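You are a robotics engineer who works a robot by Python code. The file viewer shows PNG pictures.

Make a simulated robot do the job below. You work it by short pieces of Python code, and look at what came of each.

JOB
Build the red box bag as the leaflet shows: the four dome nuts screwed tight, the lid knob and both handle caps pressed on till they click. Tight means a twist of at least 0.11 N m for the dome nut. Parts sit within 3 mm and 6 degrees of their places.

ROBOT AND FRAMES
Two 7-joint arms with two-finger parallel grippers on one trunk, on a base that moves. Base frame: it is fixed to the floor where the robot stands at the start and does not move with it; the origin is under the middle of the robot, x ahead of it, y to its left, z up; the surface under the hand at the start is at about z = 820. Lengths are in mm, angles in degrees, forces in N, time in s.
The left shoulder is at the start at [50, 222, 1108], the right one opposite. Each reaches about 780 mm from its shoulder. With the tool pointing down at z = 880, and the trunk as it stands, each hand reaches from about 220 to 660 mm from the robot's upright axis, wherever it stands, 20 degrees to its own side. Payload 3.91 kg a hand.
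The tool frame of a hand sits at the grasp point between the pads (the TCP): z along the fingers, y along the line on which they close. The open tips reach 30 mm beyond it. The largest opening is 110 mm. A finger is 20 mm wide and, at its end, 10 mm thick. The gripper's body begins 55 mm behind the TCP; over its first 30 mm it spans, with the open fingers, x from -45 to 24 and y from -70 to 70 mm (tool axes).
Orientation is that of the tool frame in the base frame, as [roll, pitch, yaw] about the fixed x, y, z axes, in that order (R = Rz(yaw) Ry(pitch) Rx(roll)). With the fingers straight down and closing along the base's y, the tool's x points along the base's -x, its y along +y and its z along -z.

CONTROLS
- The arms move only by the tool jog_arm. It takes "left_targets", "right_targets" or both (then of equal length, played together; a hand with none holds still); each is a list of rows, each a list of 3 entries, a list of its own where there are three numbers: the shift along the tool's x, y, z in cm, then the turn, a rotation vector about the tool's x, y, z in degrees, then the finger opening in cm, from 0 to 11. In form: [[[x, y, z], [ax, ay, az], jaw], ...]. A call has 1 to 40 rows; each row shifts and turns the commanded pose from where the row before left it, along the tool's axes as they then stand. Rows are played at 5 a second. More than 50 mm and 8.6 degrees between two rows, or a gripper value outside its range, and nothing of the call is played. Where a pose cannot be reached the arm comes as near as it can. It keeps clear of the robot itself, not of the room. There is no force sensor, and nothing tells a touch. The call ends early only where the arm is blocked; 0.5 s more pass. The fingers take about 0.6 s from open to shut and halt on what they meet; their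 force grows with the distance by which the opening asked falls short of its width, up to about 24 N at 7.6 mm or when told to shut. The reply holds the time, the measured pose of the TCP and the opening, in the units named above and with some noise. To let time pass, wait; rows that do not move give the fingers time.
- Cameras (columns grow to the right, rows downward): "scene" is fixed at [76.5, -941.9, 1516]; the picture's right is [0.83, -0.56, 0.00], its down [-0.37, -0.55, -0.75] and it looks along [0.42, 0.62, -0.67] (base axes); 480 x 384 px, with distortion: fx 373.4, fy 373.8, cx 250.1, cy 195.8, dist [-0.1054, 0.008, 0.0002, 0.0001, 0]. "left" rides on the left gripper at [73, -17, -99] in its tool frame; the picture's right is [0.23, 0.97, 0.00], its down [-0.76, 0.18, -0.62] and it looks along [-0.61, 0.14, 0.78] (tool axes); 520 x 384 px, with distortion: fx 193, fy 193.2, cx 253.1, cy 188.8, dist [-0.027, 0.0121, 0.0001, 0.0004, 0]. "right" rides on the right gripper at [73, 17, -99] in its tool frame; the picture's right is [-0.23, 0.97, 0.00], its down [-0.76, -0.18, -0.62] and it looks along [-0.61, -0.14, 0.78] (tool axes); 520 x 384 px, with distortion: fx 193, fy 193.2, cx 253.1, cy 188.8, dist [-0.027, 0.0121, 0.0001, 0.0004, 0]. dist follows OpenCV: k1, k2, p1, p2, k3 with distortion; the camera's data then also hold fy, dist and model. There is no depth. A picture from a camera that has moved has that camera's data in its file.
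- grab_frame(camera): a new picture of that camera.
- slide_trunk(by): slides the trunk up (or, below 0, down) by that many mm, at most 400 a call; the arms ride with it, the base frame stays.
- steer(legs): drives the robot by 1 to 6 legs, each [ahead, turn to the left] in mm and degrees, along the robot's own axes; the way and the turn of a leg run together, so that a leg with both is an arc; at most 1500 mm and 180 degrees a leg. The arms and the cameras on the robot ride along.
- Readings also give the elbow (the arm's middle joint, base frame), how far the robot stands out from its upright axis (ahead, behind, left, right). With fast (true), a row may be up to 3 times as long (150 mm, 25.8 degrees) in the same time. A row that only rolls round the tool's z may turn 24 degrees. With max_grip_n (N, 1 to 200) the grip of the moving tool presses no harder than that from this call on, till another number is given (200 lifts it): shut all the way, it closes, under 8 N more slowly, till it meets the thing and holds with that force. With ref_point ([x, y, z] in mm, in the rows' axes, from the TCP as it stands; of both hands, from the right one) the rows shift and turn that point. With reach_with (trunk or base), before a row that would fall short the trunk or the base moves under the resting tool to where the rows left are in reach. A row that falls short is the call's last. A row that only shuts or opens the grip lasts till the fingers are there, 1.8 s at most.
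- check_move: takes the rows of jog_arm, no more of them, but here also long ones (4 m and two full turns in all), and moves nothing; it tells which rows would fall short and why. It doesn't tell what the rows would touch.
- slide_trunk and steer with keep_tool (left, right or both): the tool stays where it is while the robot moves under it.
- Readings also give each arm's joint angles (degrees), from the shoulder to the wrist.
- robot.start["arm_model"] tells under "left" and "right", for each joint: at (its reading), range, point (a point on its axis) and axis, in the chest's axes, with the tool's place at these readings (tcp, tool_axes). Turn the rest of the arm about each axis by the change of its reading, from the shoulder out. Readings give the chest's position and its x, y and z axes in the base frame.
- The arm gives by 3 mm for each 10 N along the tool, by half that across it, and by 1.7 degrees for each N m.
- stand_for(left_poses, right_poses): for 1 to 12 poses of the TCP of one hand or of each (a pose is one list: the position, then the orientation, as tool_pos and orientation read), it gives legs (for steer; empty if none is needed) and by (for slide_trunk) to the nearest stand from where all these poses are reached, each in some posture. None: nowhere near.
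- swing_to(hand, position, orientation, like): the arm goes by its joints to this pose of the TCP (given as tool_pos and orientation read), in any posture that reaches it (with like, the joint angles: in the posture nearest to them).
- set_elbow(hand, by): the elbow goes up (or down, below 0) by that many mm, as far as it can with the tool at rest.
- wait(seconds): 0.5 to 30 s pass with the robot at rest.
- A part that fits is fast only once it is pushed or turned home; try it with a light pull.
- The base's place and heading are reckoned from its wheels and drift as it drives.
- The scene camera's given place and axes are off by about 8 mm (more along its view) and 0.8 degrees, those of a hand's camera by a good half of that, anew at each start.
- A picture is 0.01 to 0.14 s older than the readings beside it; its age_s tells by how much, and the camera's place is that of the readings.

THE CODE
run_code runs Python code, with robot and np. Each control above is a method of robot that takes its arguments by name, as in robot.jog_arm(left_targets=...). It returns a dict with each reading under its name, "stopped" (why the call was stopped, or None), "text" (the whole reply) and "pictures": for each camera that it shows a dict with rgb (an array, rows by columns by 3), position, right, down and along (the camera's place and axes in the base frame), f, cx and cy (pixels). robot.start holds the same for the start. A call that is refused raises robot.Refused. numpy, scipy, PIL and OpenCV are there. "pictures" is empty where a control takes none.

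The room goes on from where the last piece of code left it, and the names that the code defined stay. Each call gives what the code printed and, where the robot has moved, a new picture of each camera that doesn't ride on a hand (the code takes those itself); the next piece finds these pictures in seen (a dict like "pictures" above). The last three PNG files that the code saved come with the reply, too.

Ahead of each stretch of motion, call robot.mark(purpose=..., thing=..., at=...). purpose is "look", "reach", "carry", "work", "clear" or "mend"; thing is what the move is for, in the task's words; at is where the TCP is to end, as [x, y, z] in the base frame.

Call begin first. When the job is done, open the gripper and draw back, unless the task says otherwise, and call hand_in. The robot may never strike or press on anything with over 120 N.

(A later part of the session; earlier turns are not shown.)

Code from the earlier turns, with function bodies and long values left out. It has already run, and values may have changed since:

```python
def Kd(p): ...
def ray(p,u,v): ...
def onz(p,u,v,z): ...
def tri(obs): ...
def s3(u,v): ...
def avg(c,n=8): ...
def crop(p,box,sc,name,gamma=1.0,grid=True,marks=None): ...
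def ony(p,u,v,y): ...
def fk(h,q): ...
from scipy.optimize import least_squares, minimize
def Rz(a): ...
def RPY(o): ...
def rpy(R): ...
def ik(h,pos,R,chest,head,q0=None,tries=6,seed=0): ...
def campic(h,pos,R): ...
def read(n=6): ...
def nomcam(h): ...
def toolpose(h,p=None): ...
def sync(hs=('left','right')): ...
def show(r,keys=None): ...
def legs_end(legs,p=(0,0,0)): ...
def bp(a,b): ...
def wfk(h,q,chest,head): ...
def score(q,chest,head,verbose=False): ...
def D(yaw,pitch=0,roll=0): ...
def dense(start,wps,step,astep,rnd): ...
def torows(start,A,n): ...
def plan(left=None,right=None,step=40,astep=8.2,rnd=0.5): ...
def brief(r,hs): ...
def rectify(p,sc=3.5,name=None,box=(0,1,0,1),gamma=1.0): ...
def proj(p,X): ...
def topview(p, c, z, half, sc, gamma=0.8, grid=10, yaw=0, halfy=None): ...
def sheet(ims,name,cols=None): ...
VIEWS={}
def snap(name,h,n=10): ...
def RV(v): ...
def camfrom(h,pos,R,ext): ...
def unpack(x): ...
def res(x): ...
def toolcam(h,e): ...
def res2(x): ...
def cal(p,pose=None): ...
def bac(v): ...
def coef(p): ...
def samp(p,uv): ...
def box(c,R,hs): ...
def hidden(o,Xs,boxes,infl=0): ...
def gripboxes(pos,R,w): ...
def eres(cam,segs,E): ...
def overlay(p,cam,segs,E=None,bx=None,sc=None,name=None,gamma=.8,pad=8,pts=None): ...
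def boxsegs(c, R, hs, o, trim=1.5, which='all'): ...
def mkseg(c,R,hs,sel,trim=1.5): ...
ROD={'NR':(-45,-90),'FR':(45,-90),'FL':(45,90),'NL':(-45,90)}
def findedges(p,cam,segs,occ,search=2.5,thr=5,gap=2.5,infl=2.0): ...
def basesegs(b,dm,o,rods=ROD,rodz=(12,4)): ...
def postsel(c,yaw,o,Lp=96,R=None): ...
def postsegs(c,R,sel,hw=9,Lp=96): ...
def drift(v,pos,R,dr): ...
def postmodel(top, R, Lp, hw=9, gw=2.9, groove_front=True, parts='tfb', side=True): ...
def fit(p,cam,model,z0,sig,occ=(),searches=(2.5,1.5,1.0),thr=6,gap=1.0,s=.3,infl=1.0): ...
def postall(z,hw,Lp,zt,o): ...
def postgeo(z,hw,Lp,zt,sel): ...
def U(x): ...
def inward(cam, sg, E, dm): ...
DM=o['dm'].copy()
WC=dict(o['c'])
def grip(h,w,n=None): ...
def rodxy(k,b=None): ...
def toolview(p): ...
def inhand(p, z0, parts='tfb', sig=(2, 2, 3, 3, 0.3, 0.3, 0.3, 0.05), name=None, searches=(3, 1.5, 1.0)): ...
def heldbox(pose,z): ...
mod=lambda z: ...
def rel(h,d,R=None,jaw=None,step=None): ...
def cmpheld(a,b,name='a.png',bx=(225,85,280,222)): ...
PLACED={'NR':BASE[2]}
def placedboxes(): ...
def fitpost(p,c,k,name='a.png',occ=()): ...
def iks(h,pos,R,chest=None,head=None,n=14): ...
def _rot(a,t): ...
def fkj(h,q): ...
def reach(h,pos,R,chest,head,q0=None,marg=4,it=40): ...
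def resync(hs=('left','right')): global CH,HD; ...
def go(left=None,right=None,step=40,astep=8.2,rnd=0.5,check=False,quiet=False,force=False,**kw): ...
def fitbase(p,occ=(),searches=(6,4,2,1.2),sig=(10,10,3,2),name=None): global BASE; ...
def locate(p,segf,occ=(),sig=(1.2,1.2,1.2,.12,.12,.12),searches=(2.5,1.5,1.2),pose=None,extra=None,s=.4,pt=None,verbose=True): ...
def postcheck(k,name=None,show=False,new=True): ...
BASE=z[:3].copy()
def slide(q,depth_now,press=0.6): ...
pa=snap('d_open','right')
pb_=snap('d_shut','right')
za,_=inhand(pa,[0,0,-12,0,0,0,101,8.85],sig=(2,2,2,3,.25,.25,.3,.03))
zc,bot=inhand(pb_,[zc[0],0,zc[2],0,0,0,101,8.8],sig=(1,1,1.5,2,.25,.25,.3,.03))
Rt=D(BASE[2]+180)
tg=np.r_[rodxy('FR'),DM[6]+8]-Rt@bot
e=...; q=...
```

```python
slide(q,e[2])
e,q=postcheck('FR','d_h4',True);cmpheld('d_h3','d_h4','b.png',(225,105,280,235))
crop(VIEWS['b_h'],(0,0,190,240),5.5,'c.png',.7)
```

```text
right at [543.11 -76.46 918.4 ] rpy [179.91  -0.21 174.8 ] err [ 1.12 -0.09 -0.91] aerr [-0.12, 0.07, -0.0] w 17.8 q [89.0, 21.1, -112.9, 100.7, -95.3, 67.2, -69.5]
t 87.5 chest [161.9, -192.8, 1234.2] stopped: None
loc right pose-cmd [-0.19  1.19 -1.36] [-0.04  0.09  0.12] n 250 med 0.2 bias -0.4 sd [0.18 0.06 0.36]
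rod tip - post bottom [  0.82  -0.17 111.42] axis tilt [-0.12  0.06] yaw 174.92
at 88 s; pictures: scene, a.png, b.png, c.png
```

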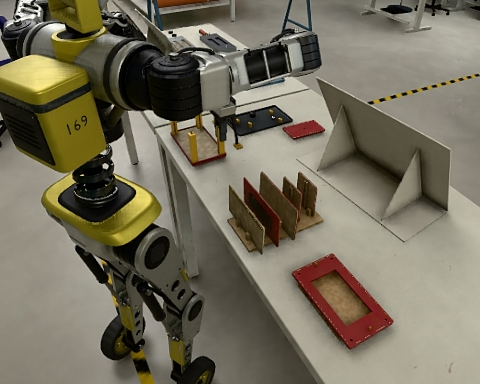

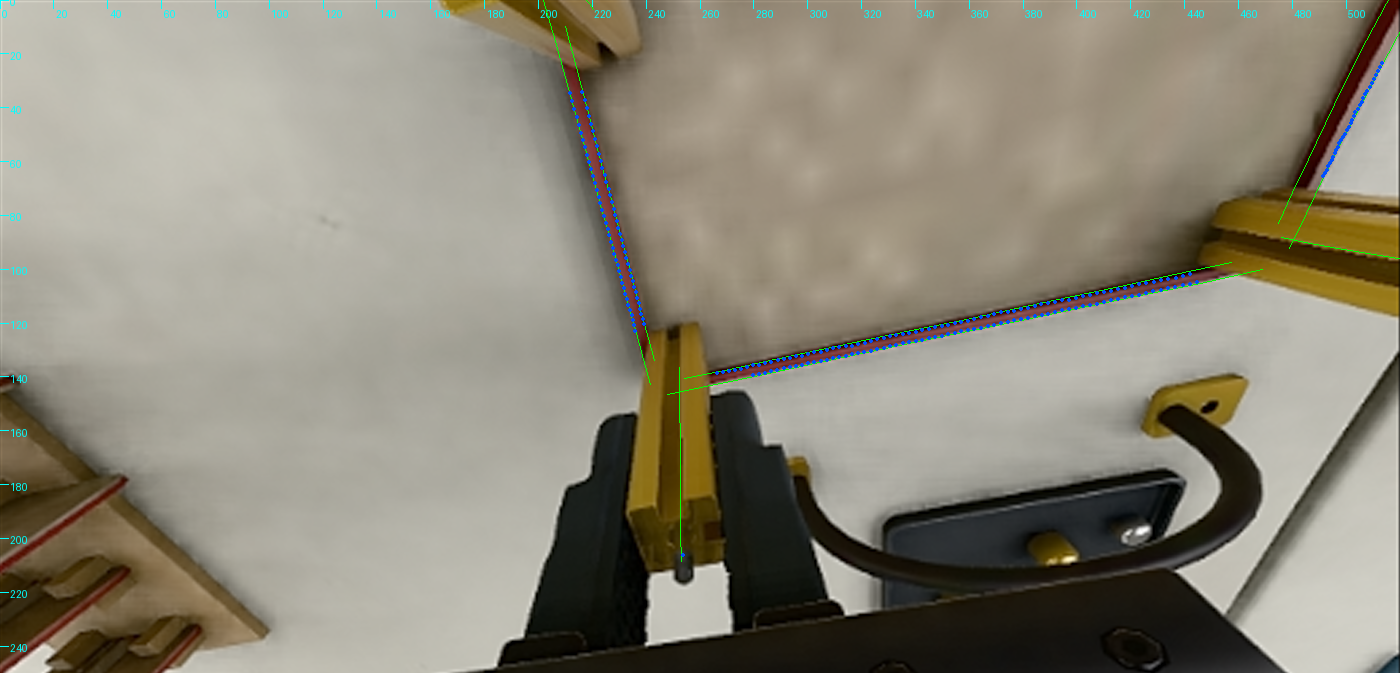

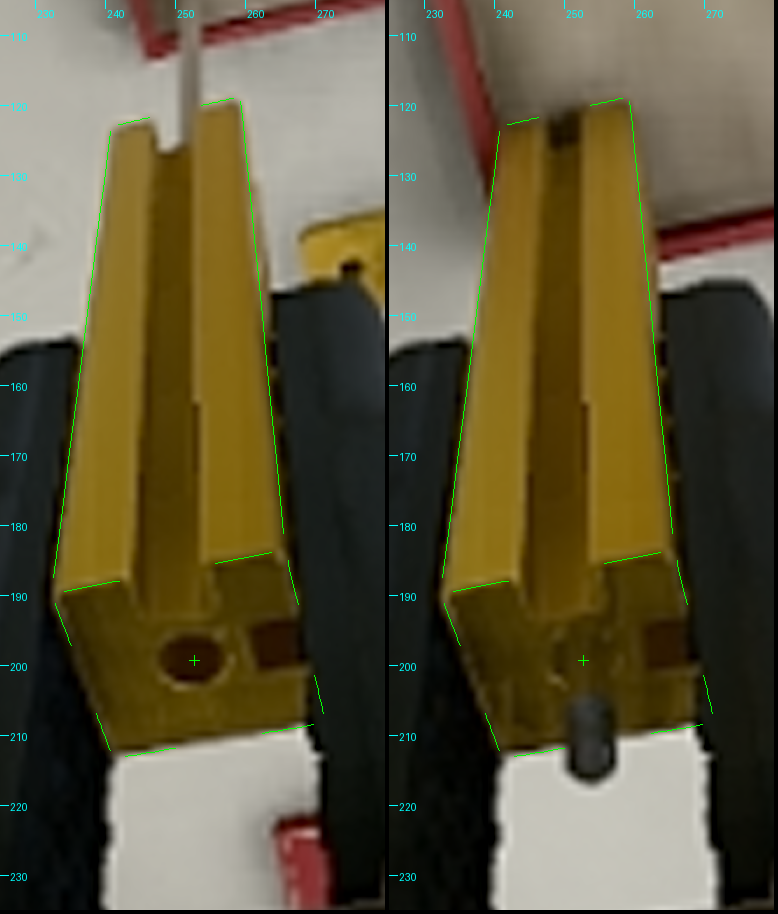

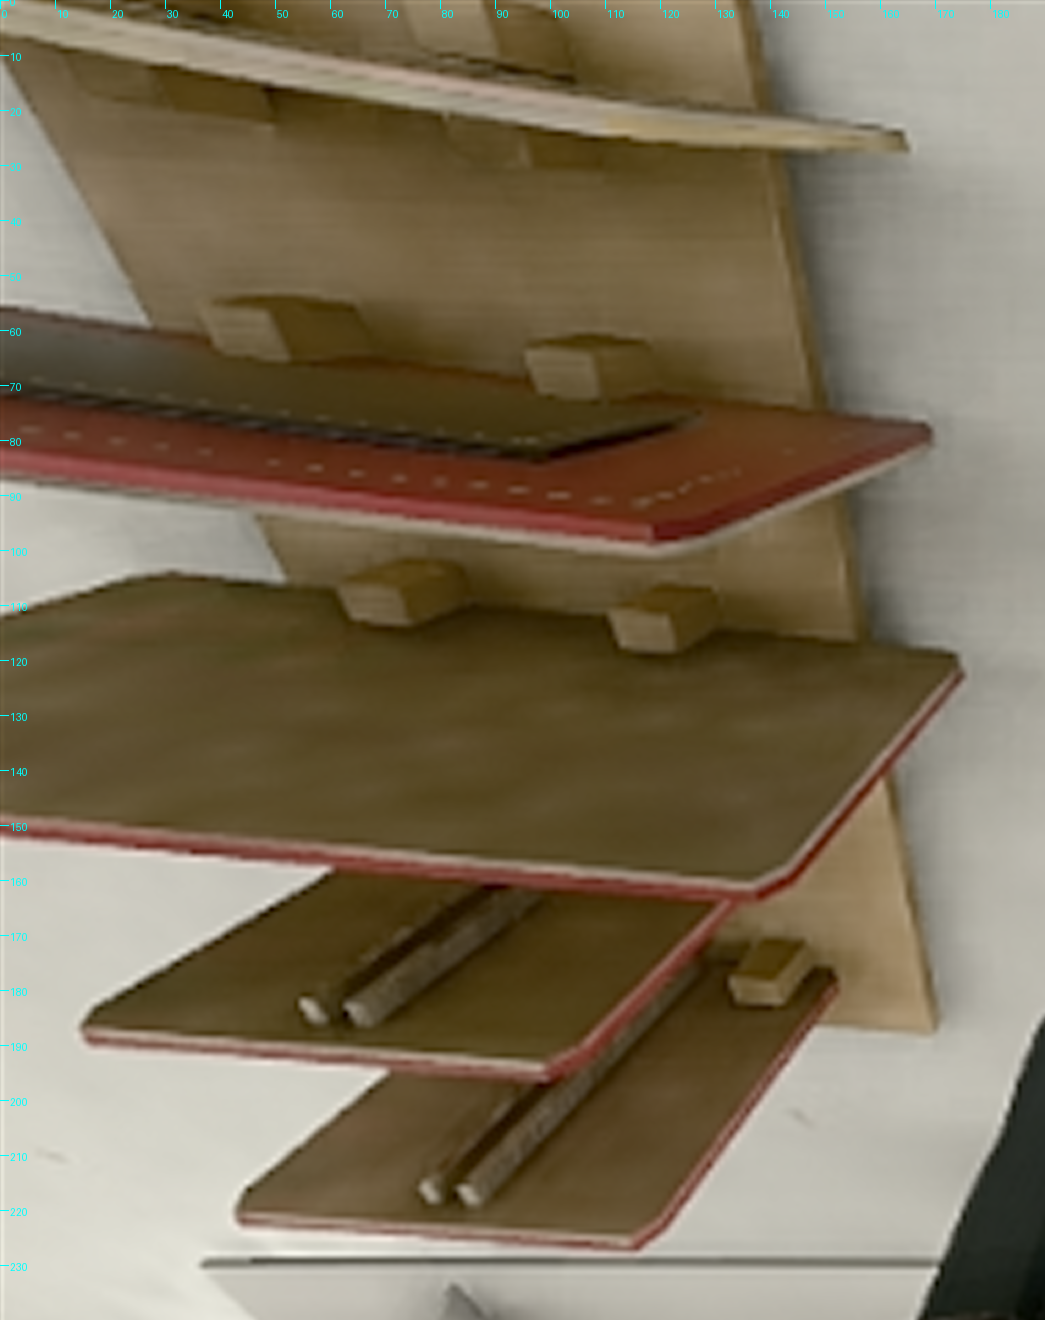

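```python
def relock(name,occ=None,verbose=False):
    p=VIEWS[name];return locate(p,lambda o:basesegs(BASE,DM,o),placedboxes() if occ is None else occ,verbose=verbose)
hb=lambda n:box(VIEWS[n]['cmd'][0]+[0,0,-40],np.eye(3),[10,10,50])
qb=relock('b_h',verbose=True);qd=relock('d_h1',placedboxes()+[hb('d_h1')],True)
def wview(v):
    q=dict(VIEWS[v]);q.update(WC[v]);q['position']=q['position']+[1,0,0];return q
q5,q6,q0=wview('r5'),wview('r6'),wview('R0')
print('E2 top left(+y)',tri([(qb,118.5,225.5),(q5,278,153.5),(q6,471,165.5),(q0,227.5,196)]))
print('E2 top right',tri([(qb,43,220.5),(q5,317,160.5),(q0,193.8,199.5)]))
print('E1 top left',tri([(qb,102,195),(q5,274,174),(q6,436,196),(q0,223,179.5)]))
print('E1 top right',tri([(qb,15,187.5),(q5,308.5,179),(q6,487,205),(q0,187,183.5)]))
print('F top left',tri([(qb,140,162),(q5,249.5,185),(q0,240.5,160)]),'F top right',tri([(q5,320,195.5),(q0,158,170)]))
print('F bot left',tri([(qb,175,121),(q5,250,163),(q0,242.3,137.5)]))
print('B top left',tri([(qb,121,98.5),(q5,245,200.5),(q0,236,135)]),'B top right',tri([(q5,311,211.5),(q0,146,147)]),'B bot left',tri([(qb,169,78.7),(q0,238.8,118)]))
print('V top left',tri([(q5,241.5,209),(q0,233,109)]),'V top right',tri([(q5,305.3,219),(q0,136.5,122.5)]),'V bot left',tri([(qb,164.5,26),(q0,236,95.7)]))
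crop(q5,(230,115,330,225),10,'a.png',.7)
```

```text
loc right pose-cmd [ 1.14 -0.14 -1.72] [0.33 0.36 0.01] n 203 med 0.13 bias 0.07 sd [0.27 0.19 0.82 0.1  0.08 0.05 0.04]
loc right pose-cmd [ 0.71  1.91 -1.02] [-0.09 -0.11 -0.08] n 213 med 0.1 bias 0.1 sd [0.38 0.62 0.49 0.17 0.1  0.07 0.03]
E2 top left(+y) (array([ 601.68, -366.87,  924.44]), [1.6005931441621148, 2.946226445797085, 2.490372854450062, 2.347074860486545])
E2 top right (array([ 596.11, -445.75,  921.52]), [0.7991563857436562, 0.2981241411406092, 0.7698047259489588])
E1 top left (array([ 556.85, -364.15,  924.93]), [1.5660473134126796, 1.3992224794182822, 0.3838713075255572, 0.534401007522707])
E1 top right (array([ 550.72, -441.06,  922.95]), [1.2976014575977728, 0.397440605881099, 0.7435864812969833, 0.543408972182805])
F top left (array([ 521.62, -317.26,  924.41]), [1.8129696787399607, 0.9269934832114639, 1.0266308262947474]) F top right (array([ 507.37, -483.69,  921.14]), [0.967541301343138, 0.96754130134323])
F bot left (array([ 519.21, -317.55,  826.78]), [1.7278310277455375, 1.0576853488530678, 0.9445894220652491])
B top left (array([ 473.17, -313.05,  922.41]), [0.4036245085903561, 0.3729437027892382, 0.5100662366085797]) B top right (array([ 456.64, -478.06,  923.04]), [1.2036464285342598, 1.2036464285339925]) B bot left (array([ 475.29, -314.49,  822.18]), [0.15012825939641294, 0.1501282593965691])
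V top left (array([ 432.57, -307.76,  909.52]), [0.23230625621128626, 0.23230625621139236]) V top right (array([ 415.49, -478.65,  909.23]), [0.8145942338217965, 0.8145942338216584]) V bot left (array([ 430.47, -308.04,  822.43]), [0.09013960995911371, 0.09013960995903642])
at 88 s; pictures: a.png
```

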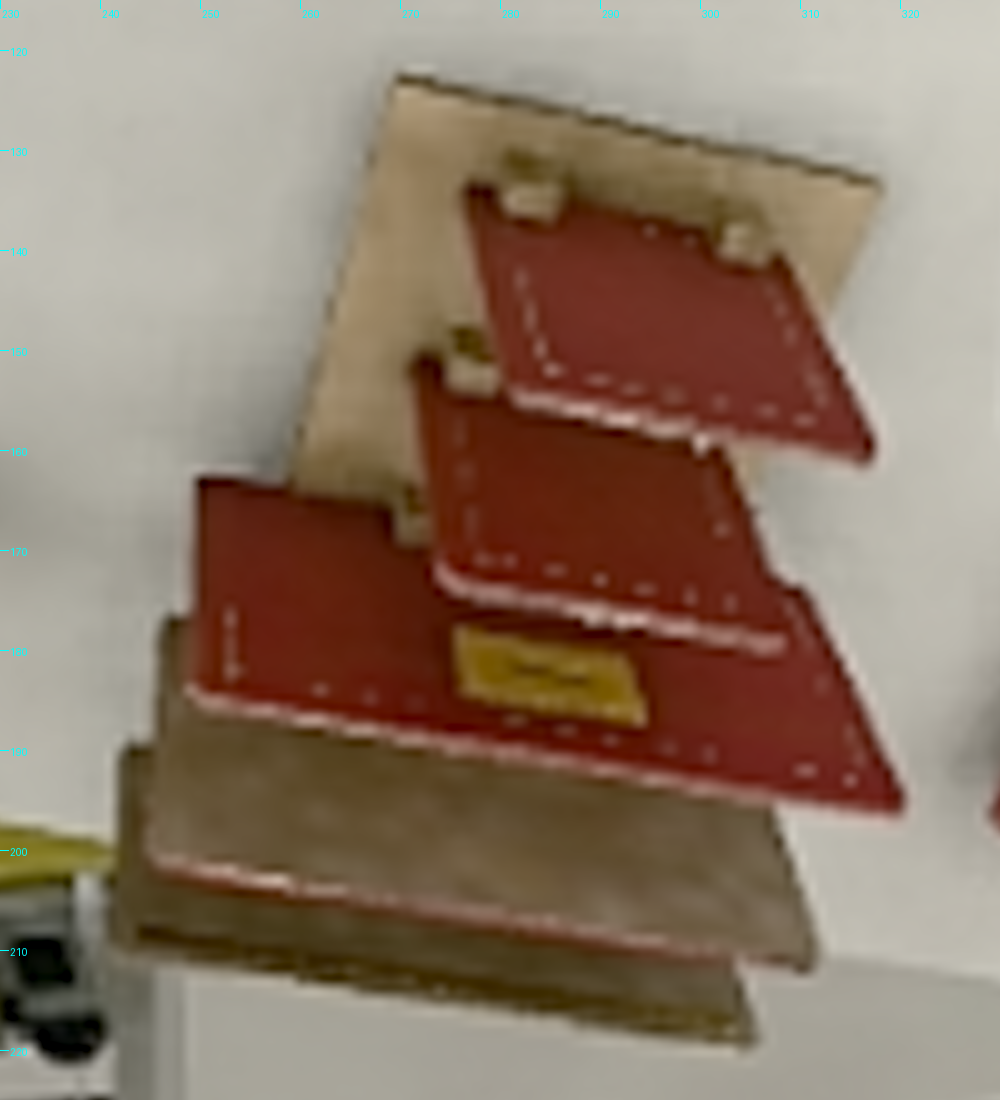

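```python
PLACED['FR']=1
robot.mark(purpose='clear',thing='corner post',at=[542,-75,990])
grip('right',36)
robot.mark(purpose='reach',thing='end panel',at=[597,-406,915])
go(right=[rel('right',[0,0,68]),([570,-240,1005],D(130),26),([597,-406,978],D(85),24)])
p=snap('e2_h','right');crop(p,(100,0,400,250),4.4,'a.png',.7)
```

```text
right at [543.06 -76.39 918.35] rpy [179.94  -0.18 174.82] err [ 1.07 -0.02 -0.96] aerr [-0.14, 0.04, 0.02] w 35.8 q [89.0, 21.1, -112.9, 100.8, -95.3, 67.2, -69.4]
t 88.1 chest [161.9, -192.7, 1234.2] stopped: None
right at [ 597.88 -404.3   980.17] rpy [-179.7    -0.09   84.9 ] err [0.88 1.7  2.17] aerr [0.12, 0.29, -0.1] w 24.6 q [100.6, 90.7, -113.9, 124.6, -97.5, 79.3, -25.7]
t 91.5 chest [161.0, -192.7, 1232.5] stopped: None
at 91 s; pictures: scene, a.png
```

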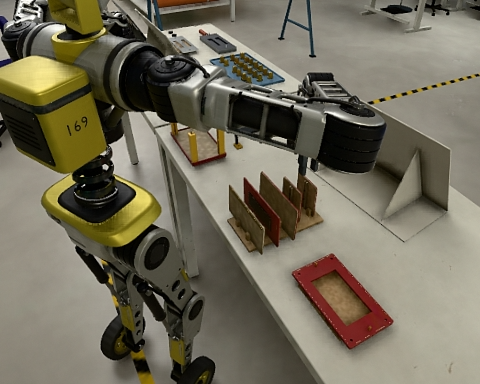

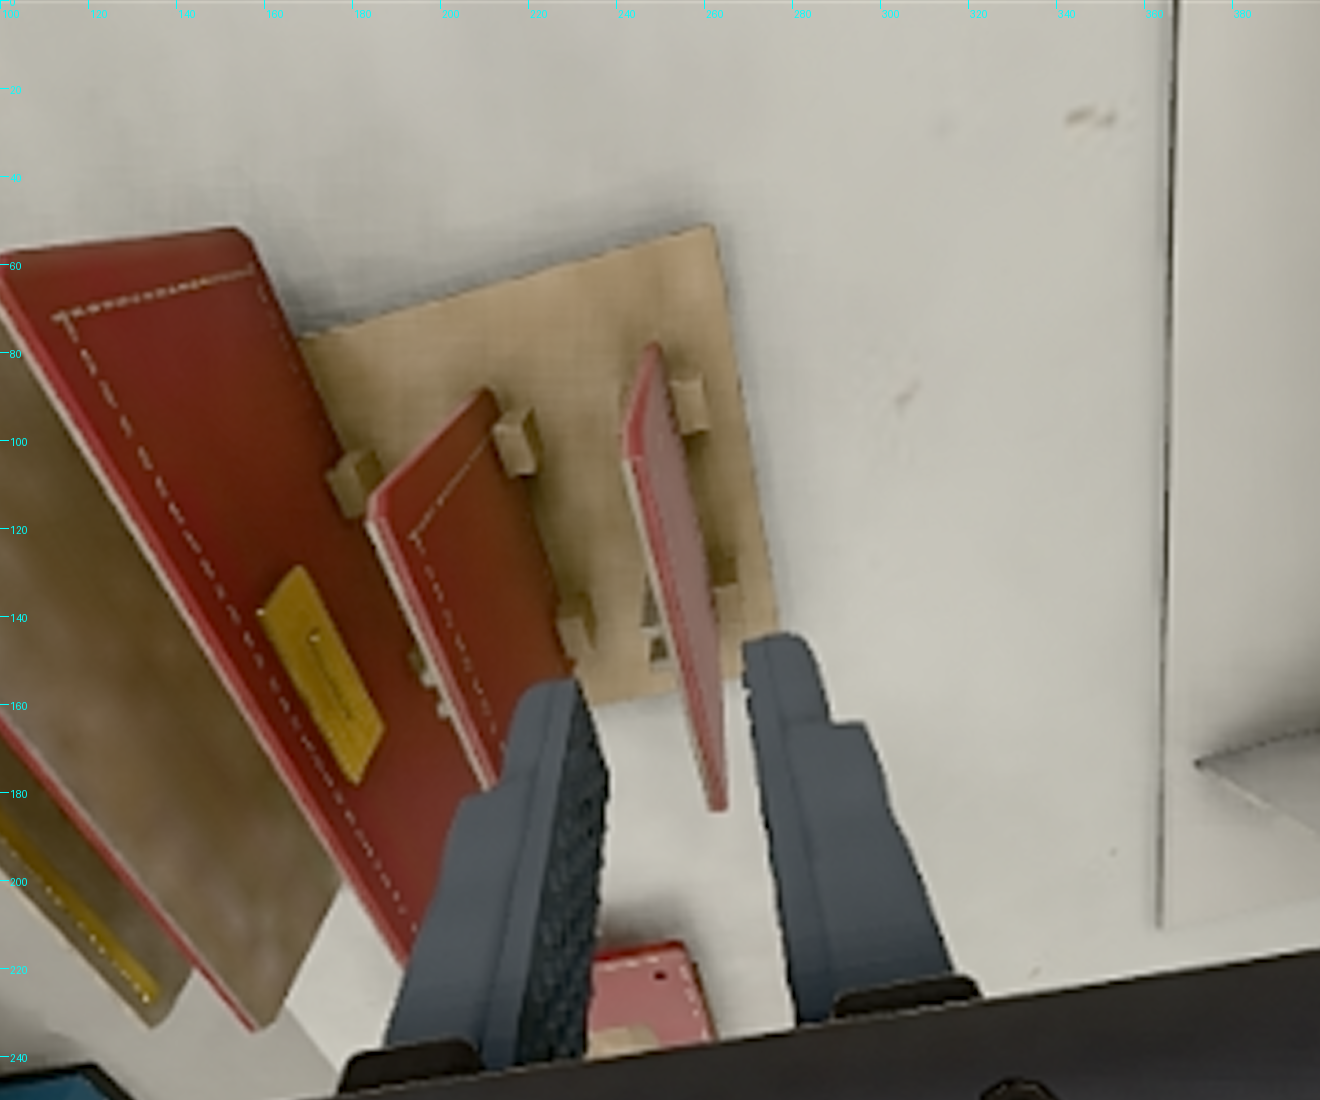

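```python
def panR(yaw,lean): return Rz(yaw)@RV([0,lean,0])   # x: normal, y: along, z: up
def panbox(z,dims,zb):
    R=panR(z[2],z[3]);return box(np.array([z[0],z[1],zb])+R@[0,0,dims[1]/2],R,[dims[2]/2,dims[0]/2,dims[1]/2])
KIND=dict(E2=0,E1=0,F=1,B=1,V=2)
PZ=dict(E2=[599,-406,-4.5,0],E1=[554,-402.5,-4.5,0],F=[513.5,-400.5,-5,0],B=[467,-396,-5.5,-1],V=[423,-393,-5.5,.5])
PD=np.array([[80,100,4],[170,100,4],[173,87,3.5]],float);ZB=823.
pe=VIEWS['e2_h'];pose_e=((pe['cmd'][0]+pe['meas'][0]+pe['read'][0])/3,pe['meas'][1])
PV={'b':qb,'d':qd,'5':q5,'6':q6,'e':cal(pe,pose_e)};PG={'b':gripboxes(*qb['pose'],44),'d':gripboxes(*qd['pose'],18),'5':gripboxes(*q5['meas'],110),'6':gripboxes(*q6['meas'],110),'e':gripboxes(*pose_e,24)}
xp=np.r_[np.array(list(PZ.values())).ravel(),PD.ravel(),ZB,np.zeros(30)];xp0=xp.copy()
def UP(x):
    Z=dict(zip(PZ,x[:20].reshape(5,4)));Dm=x[20:29].reshape(3,3);C={}
    for v,d in zip(PV,x[30:].reshape(5,6)):
        c={k:PV[v][k] for k in ('position','right','down','along','f','fy','cx','cy','dist')};Rr=RV(d[3:])
        c['position']=c['position']+d[:3]
        for k in ('right','down','along'): c[k]=Rr@c[k]
        C[v]=c
    return {k:panbox(Z[k],Dm[KIND[k]],x[29]) for k in Z},C
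for se in (3,2,1.3,1.2):
    Bx,C=UP(xp);SE={};EE={}
    for v in PV:
        for k in Bx:
            SE[v,k]=[s_ for s_ in boxsegs(*Bx[k],C[v]['position'],which='sil') if s_[0]!=0]
            EE[v,k]=findedges(PV[v],C[v],mkseg(*Bx[k],SE[v,k],6),PG[v]+[Bx[j] for j in Bx if j!=k],se,thr=10,gap=2.5)
    def f(x):
        Bx,C=UP(x)
        return np.concatenate([eres(C[v],mkseg(*Bx[k],SE[v,k],6),EE[v,k])/.5 for v,k in EE]+[(x-xp0)/np.r_[np.tile([3,3,2,2],5),np.tile([4,4,1],3),3,np.tile([.8,.8,.8,.12,.12,.12],5)]])
    s_=least_squares(f,xp,loss='cauchy',max_nfev=15);xp=s_.x
print(dict(zip(PZ,xp[:20].reshape(5,4))));print(xp[20:29].reshape(3,3),xp[29]);print(xp[30:].reshape(5,6))
Bx,C=UP(xp)
for v,n,bx in (('e','a.png',(60,30,300,250)),('b','b.png',(0,0,190,240))):
    overlay(PV[v],C[v],sum([mkseg(*Bx[k],SE[v,k],0) for k in Bx],[]),np.concatenate([EE[v,k] for k in Bx]),bx=bx,name=n)
```

```text
{'E2': array([ 600.85, -407.61,   -5.3 ,   -1.34]), 'E1': array([ 555.92, -403.75,   -5.03,   -1.21]), 'F': array([ 511.09, -400.04,   -5.21,    1.12]), 'B': array([ 466.12, -396.25,   -5.2 ,   -0.3 ]), 'V': array([ 421.91, -391.87,   -5.14,    1.97])}
[[ 78.18  99.82   3.94]
 [168.8   99.94   2.09]
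 [172.91  89.04   2.63]] 824.6807835063911
[[-0.89 -0.24  0.63 -0.06 -0.1  -0.12]
 [-0.04 -0.3   0.23 -0.09 -0.03 -0.03]
 [ 1.04  0.36 -3.84  0.06  0.4   0.1 ]
 [ 0.02 -0.1  -0.42  0.03 -0.01 -0.07]
 [ 0.06  1.3  -0.22 -0.18 -0.07  0.03]]
at 91 s; pictures: a.png, b.png
```

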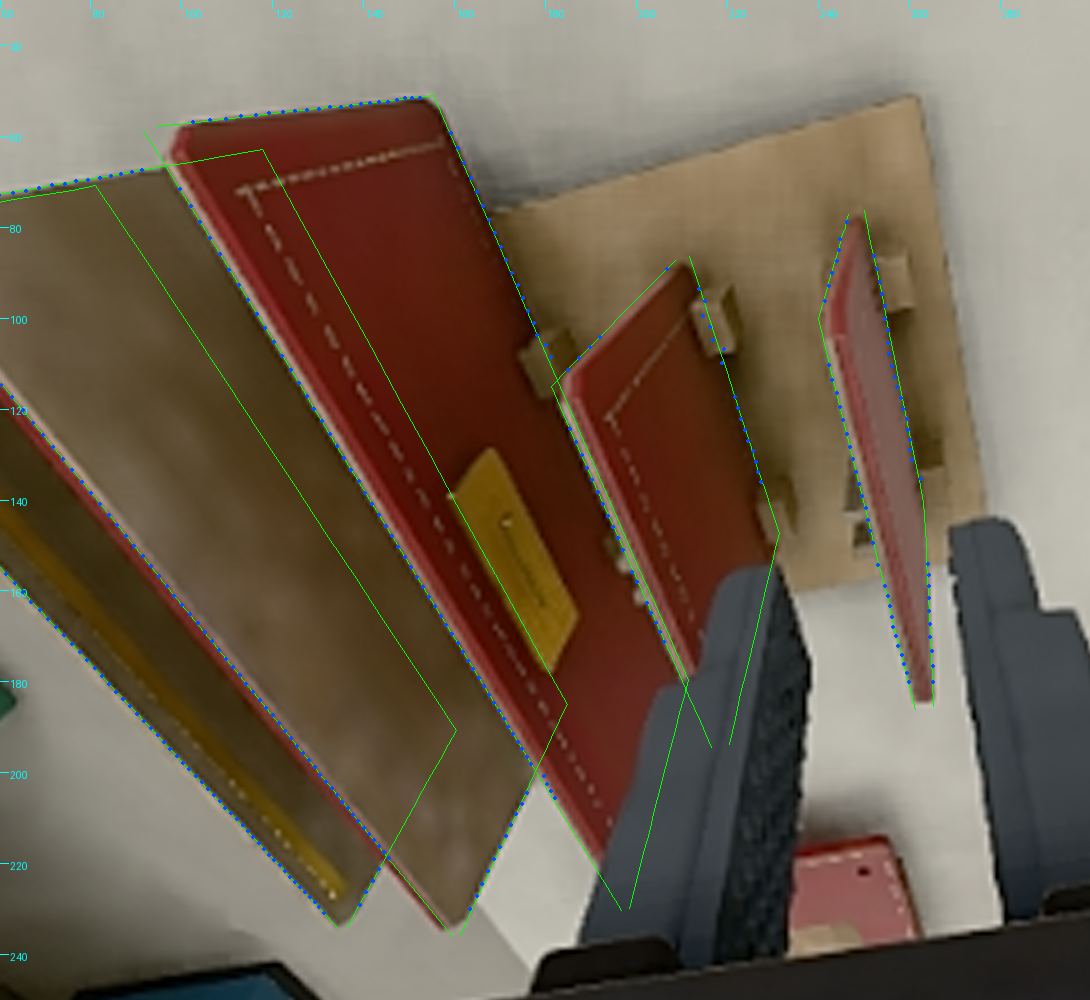

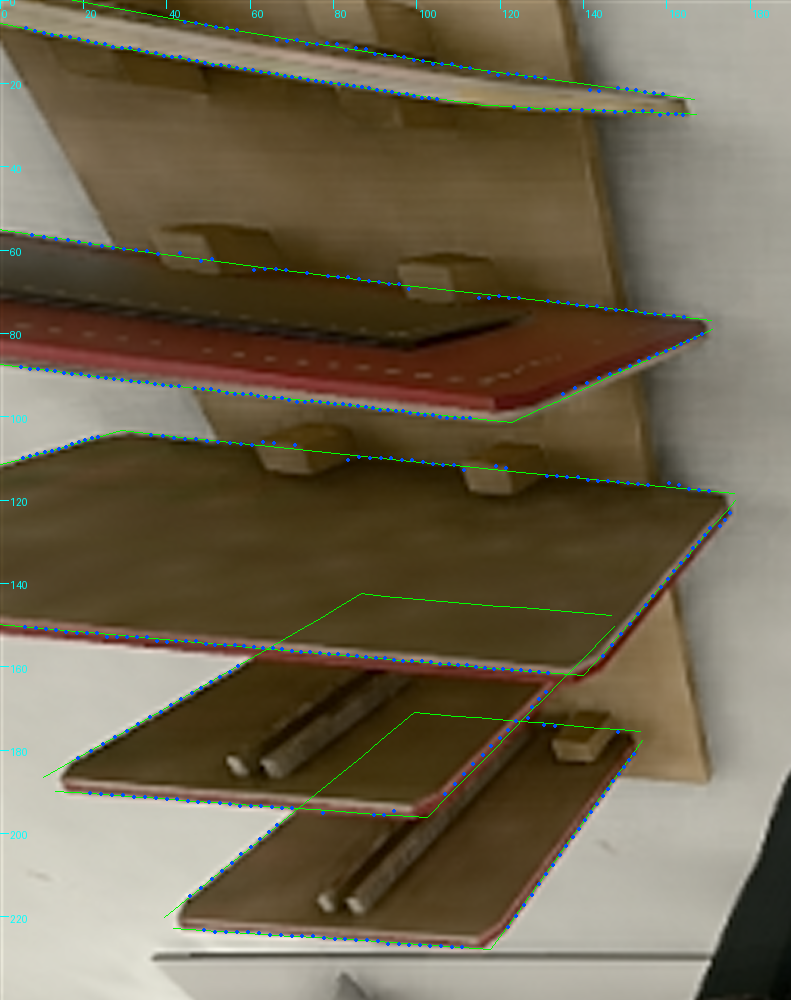

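```python
PAN=dict(zip(PZ,xp[:20].reshape(5,4).copy()))
go(right=[([598.2,-408.8,915],D(84.7),None,20)])
p=snap('e2_open','right');crop(p,(200,50,320,250),5.5,'a.png',.7)
```

```text
right at [ 597.67 -408.35  916.13] rpy [-179.73    0.04   84.95] err [-0.53  0.45  1.13] aerr [-0.02, 0.27, 0.25] w 24.6 q [92.1, 86.5, -118.9, 120.0, -103.9, 67.0, -24.3]
t 92.9 chest [160.9, -192.9, 1232.5] stopped: None
at 93 s; pictures: scene, a.png
```

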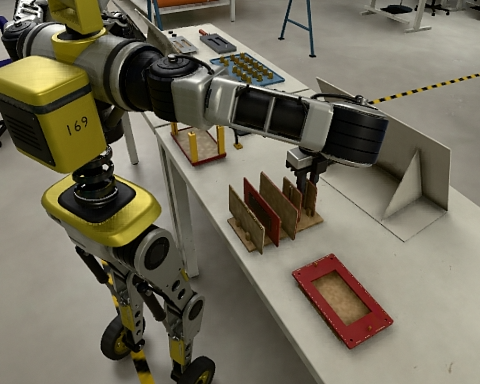

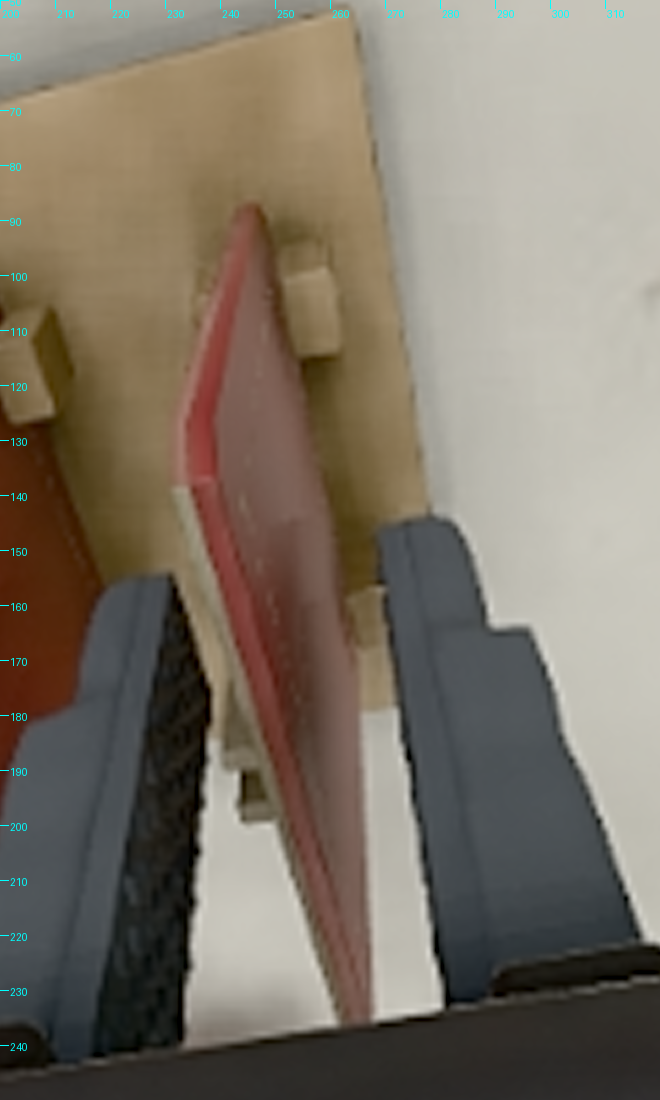

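```python
def panmodel(z,dims,ch=3.0,full=True):
    # z: x0,y0,ztop, rx,ry,rz (tool frame); returns edges seen from the hand camera
    Wp,Hp,tp=dims;R=RV(z[3:6]);W_=lambda *v:z[:3]+R@np.array(v,float);h=Wp/2;t=tp/2;S_=[]
    S_+=[(W_(h-ch-1,-t,0),W_(12,-t,0),'e'),(W_(h-ch-1,t,0),W_(-h+ch+1,t,0),'e')]
    if h<66:
        S_+=[(W_(h,-t,ch+1),W_(h,-t,Hp-ch-1),'e'),(W_(h,t,ch+1),W_(h,t,Hp-ch-1),'e'),(W_(h,-t+.7,Hp-ch),W_(h,t-.7,Hp-ch),'e'),(W_(h-ch,-t+.7,0),W_(h-ch,t-.7,0),'e')]
    else: S_+=[(W_(h,t,ch+1),W_(h,t,Hp-ch-1),'e')]
    S_+=[(W_(h-ch-1,t,Hp),W_(-h+ch+1,t,Hp),'e'),(W_(-h,t,ch+1),W_(-h,t,Hp-ch-1),'e')]
    return S_
def paninhand(p,z0,dims,sig=(1.5,2,1.5,1.5,.3,1.5),name=None,searches=(3,1.5,1.0),bx=(205,60,300,245)):
    q=toolview(p);m=lambda z:panmodel(z,dims)
    z,E,st=fit(p,q,m,z0,sig,gripboxes(np.zeros(3),np.eye(3),p['w']+1),searches=searches,infl=.5,thr=8);R=RV(z[3:6])
    print('panel in hand',z,st,'bottom corners',z[:3]+R@[dims[0]/2,0,dims[1]],z[:3]+R@[-dims[0]/2,0,dims[1]])
    I=overlay(p,q,m(z),E,bx=bx,name=name,sc=5.5);return z,I
DE=(78.6,100,4.)
za,I1=paninhand(VIEWS['e2_open'],[0,.8,-9,-1.3,0,0],DE)
grip('right',0,20)
p=snap('e2_shut','right')
zb,I2=paninhand(p,[za[0],(p['w']-4)/2,za[2],0,za[4],0],DE,sig=(1,1,1,1,.3,1))
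sheet([I1,I2],'a.png')
```

```text
panel in hand [-3.64 -0.95 -2.84 -1.62 -0.1  -0.47] (324, 0.26) bottom corners [35.49  1.55 97.2 ] [-43.1    2.19  97.05]
right at [ 599.24 -407.69  916.45] rpy [-179.75    0.13   84.43] err [1.04 1.11 1.45] aerr [-0.11, 0.26, -0.27] w 8.0 q [92.0, 86.5, -118.9, 120.0, -103.9, 67.0, -23.8]
t 94.0 chest [160.9, -192.9, 1232.5] stopped: None
panel in hand [-4.48  0.69  1.19 -0.08  1.32  1.  ] (198, 0.24) bottom corners [ 37.1    1.54 100.26] [-41.47   0.16 102.07]
at 94 s; pictures: scene, a.png
```

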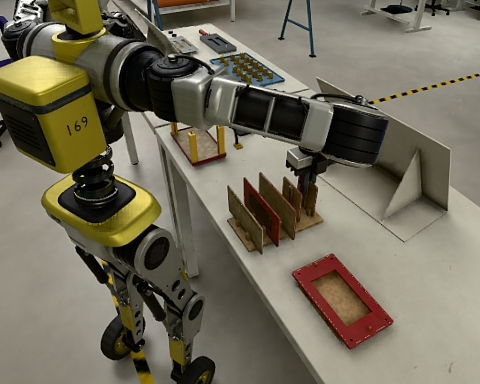

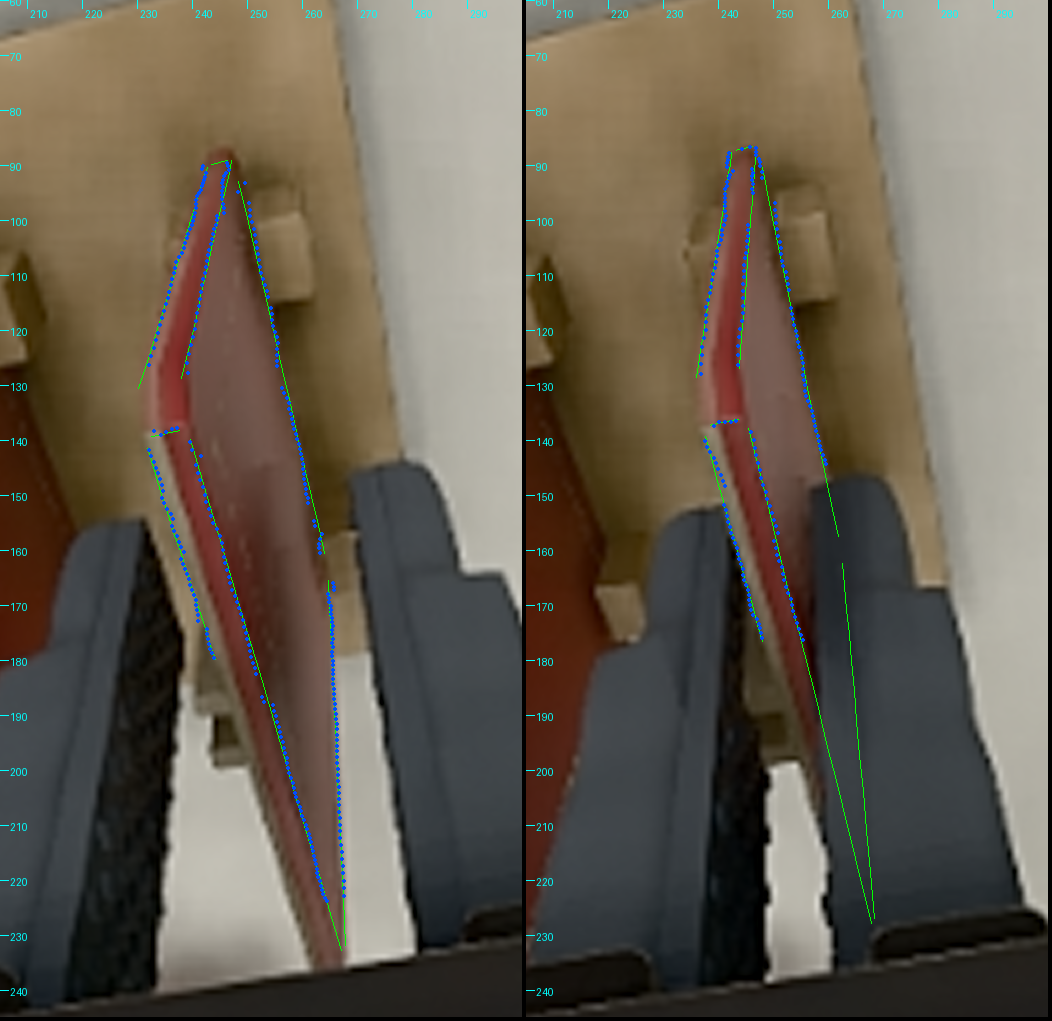

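```python
def paninhand(p,z0,dims,sig,name=None,searches=(3,1.5,1.0),bx=(205,60,300,245)):
    # z: x0, y of the +y face, ztop, rx,ry,rz, thickness, chamfer
    q=toolview(p)
    m=lambda z:panmodel(np.r_[z[0],z[1]-z[6]/2,z[2:6]],(dims[0],dims[1],z[6]),z[7])
    z,E,st=fit(p,q,m,z0,sig,gripboxes(np.zeros(3),np.eye(3),p['w']+1),searches=searches,infl=.5,thr=8,s=.8);R=RV(z[3:6])
    c=np.r_[z[0],z[1]-z[6]/2,z[2]];cs=np.array([c+R@[s_*dims[0]/2,0,dims[1]] for s_ in (1,-1)])
    print('panel in hand',z,st,'bottom corners',cs.round(2).tolist())
    I=overlay(p,q,m(z),E,bx=bx,name=name,sc=5.5);return z,cs,I
za,_,I1=paninhand(VIEWS['e2_open'],[-1,2,-8.6,-1.3,-.1,0,3.6,3],DE,(2,2,.3,1,.2,.5,.5,1))
zb,cs,I2=paninhand(VIEWS['e2_shut'],[za[0],4.0,-8.6,0,-.1,0,3.6,3],DE,(2,.2,.3,.5,.2,.5,.5,1))
sheet([I1,I2],'a.png')
```

```text
panel in hand [-1.43  1.83 -8.56 -1.34  0.22 -0.06  2.4   2.58] (327, 0.24) bottom corners [[38.25, 2.93, 91.26], [-40.35, 3.02, 91.56]]
panel in hand [-0.81  3.98 -8.62  0.31  0.01  0.83  3.51  3.16] (197, 0.22) bottom corners [[38.51, 2.25, 91.37], [-40.09, 1.12, 91.38]]
at 94 s; pictures: a.png
```

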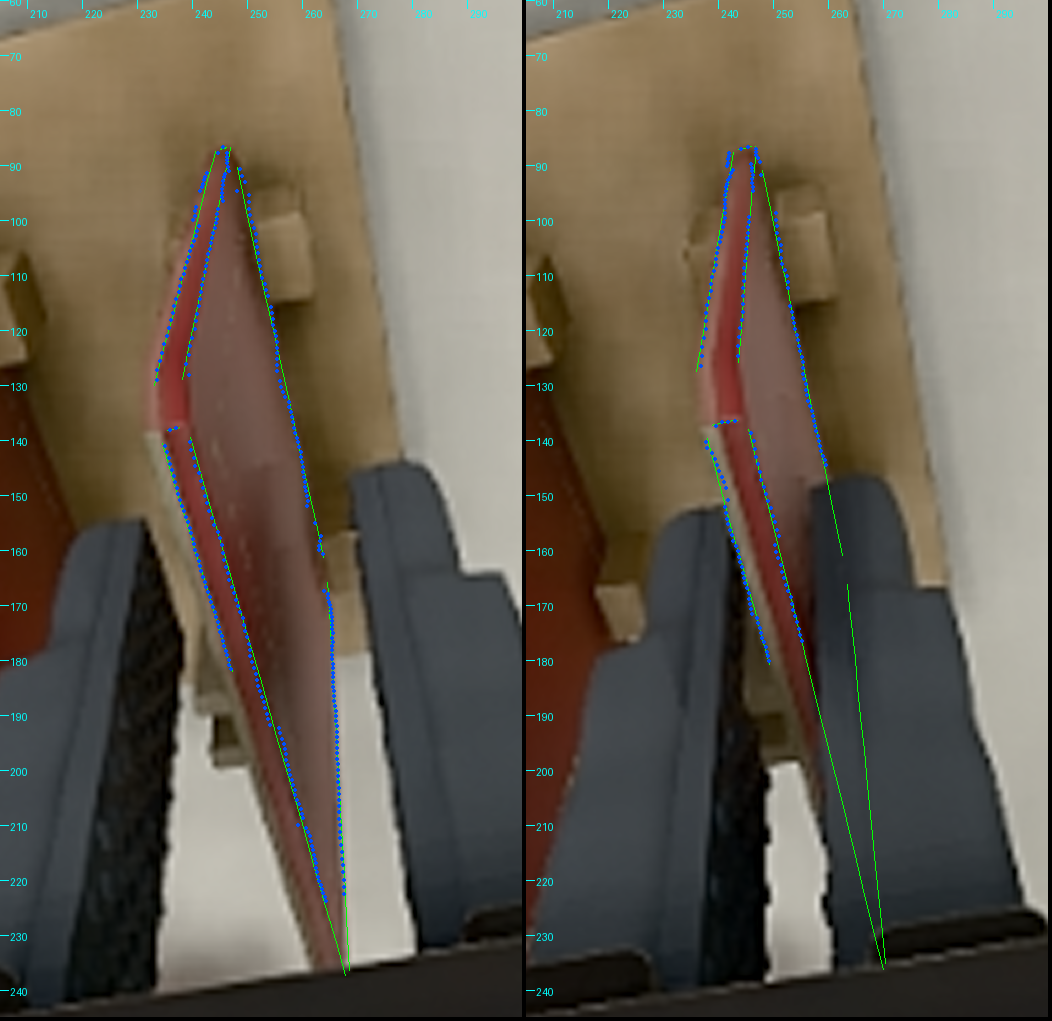

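```python
zp=zb;pc=cs.mean(0);OCC=placedboxes();ZPT=931.0
def bw(a,b,z=0): return np.r_[BASE[:2],z]+Rz(BASE[2])@[a,b,0]
Rt=D(BASE[2]+180);tg=bw(0,90,ZPT+16)-Rt@pc+[-.5,-1.3,0]
robot.mark(purpose='carry',thing='end panel',at=[tg[0],tg[1],923])
go(right=[rel('right',[0,0,28],step=14),rel('right',[0,0,95]),([585,-310,1055],D(100)),(tg+[4,-20,25],D(BASE[2]+176)),(tg+[0,0,10],Rt,None,15),(tg,Rt,None,10)],step=38)
p=snap('e2_h1','right')
zp,cs,I=paninhand(p,[*zb[:3],0,0,0,3.7,3.1],DE,(1,.2,.3,.5,.3,.5,.3,.3),name='b.png')
def heldpan(pose,z,dims): return box(pose[0]+pose[1]@[z[0],z[1]-z[6]/2,z[2]+dims[1]/2],pose[1],[dims[0]/2,4,dims[1]/2])
q=locate(p,lambda o:basesegs(BASE,DM,o),OCC+[heldpan(p['cmd'],zp,DE)])
overlay(p,q,q['sg'],q['E'],bx=(0,0,400,250),name='a.png')
```

```text
right at [ 512.41  105.25 1039.02] rpy [179.82  -0.02 174.7 ] err [ 0.81 -0.14  0.64] aerr [0.18, 0.01, -0.1] w 7.9 q [94.7, -11.6, -98.1, 61.4, -81.6, 84.2, -77.8]
t 98.9 chest [160.2, -191.8, 1233.1] stopped: None
panel in hand [-0.89  4.22 -8.58  0.24  0.04  0.02  3.61  3.03] (203, 0.1) bottom corners [[38.47, 2.0, 91.4], [-40.13, 1.97, 91.44]]
loc right pose-cmd [0.98 0.69 0.2 ] [ 0.24  0.01 -0.05] n 230 med 0.09 bias 0.11 sd [0.36 0.43 0.37 0.11 0.1  0.05 0.03]
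at 99 s; pictures: scene, b.png, a.png
```

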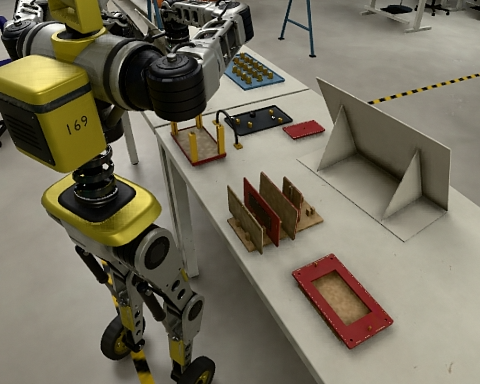

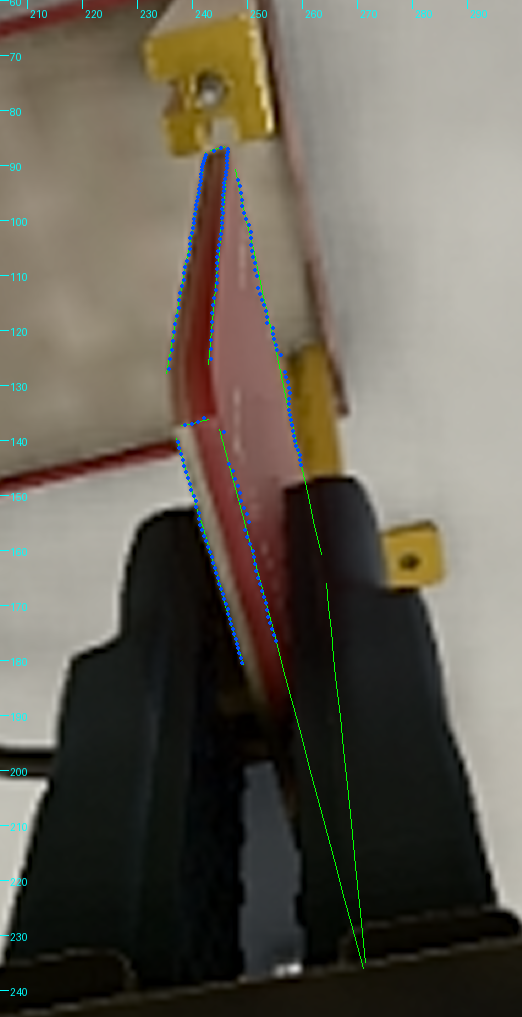

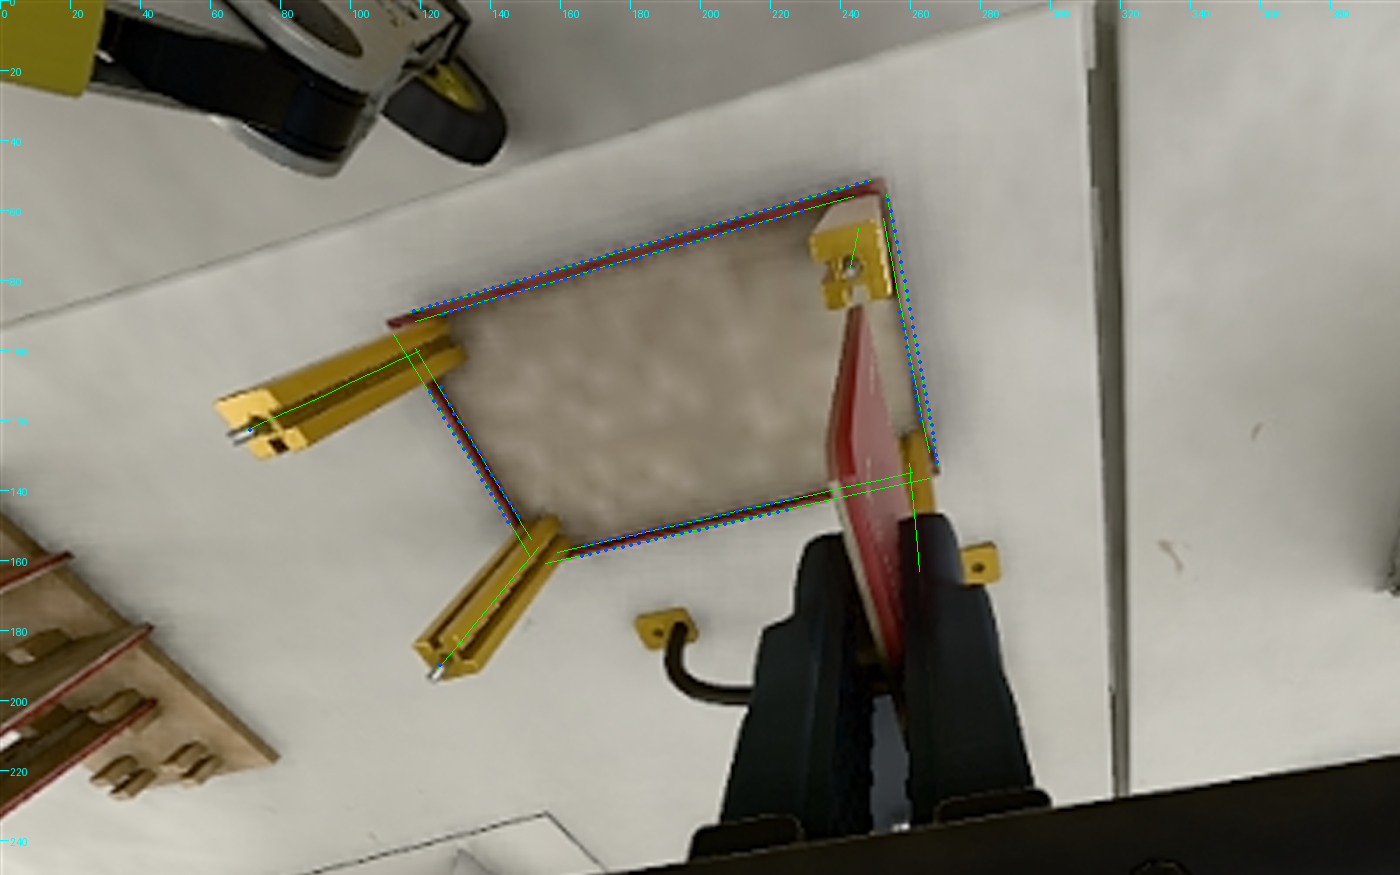

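```python
def tobag(Xw): return (np.atleast_2d(Xw)-np.r_[BASE[:2],0])@Rz(BASE[2])
def posttop(k,d=(0,0,0),hw=8.9,gw=2.8,gd=4.6,z=None):
    a,b=ROD[k];sx,sy=-np.sign(a),-np.sign(b);z=ZPT if z is None else z
    pts=[(-hw,-hw),(hw,-hw),(hw,-gw),(hw-gd,-gw),(hw-gd,gw),(hw,gw),(hw,hw),(gw,hw),(gw,hw-gd),(-gw,hw-gd),(-gw,hw),(-hw,hw)]
    P_=[bw(*(np.array([a+d[0],b+d[1]])+(Rz(d[2])@[u*sx,v*sy,0])[:2]),z) for u,v in pts]
    return [(P_[i]+(P_[(i+1)%12]-P_[i])*.15,P_[i]+(P_[(i+1)%12]-P_[i])*.85,'e') for i in range(12)]
print(tobag([q['pose'][0]+q['pose'][1]@c for c in cs]))
ims=[]
for k,qq in (('NL',q),('NR',q),('FR',q),('FL',qd)):
    sg=posttop(k);ims.append(overlay(qq,qq,sg,None,sc=14,pad=8,pts=[bw(*ROD[k],DM[6])]))
sheet(ims,'a.png',2)
```

```text
[[-38.77  90.18 947.21]
 [ 39.83  90.07 947.12]]
at 99 s; pictures: a.png
```

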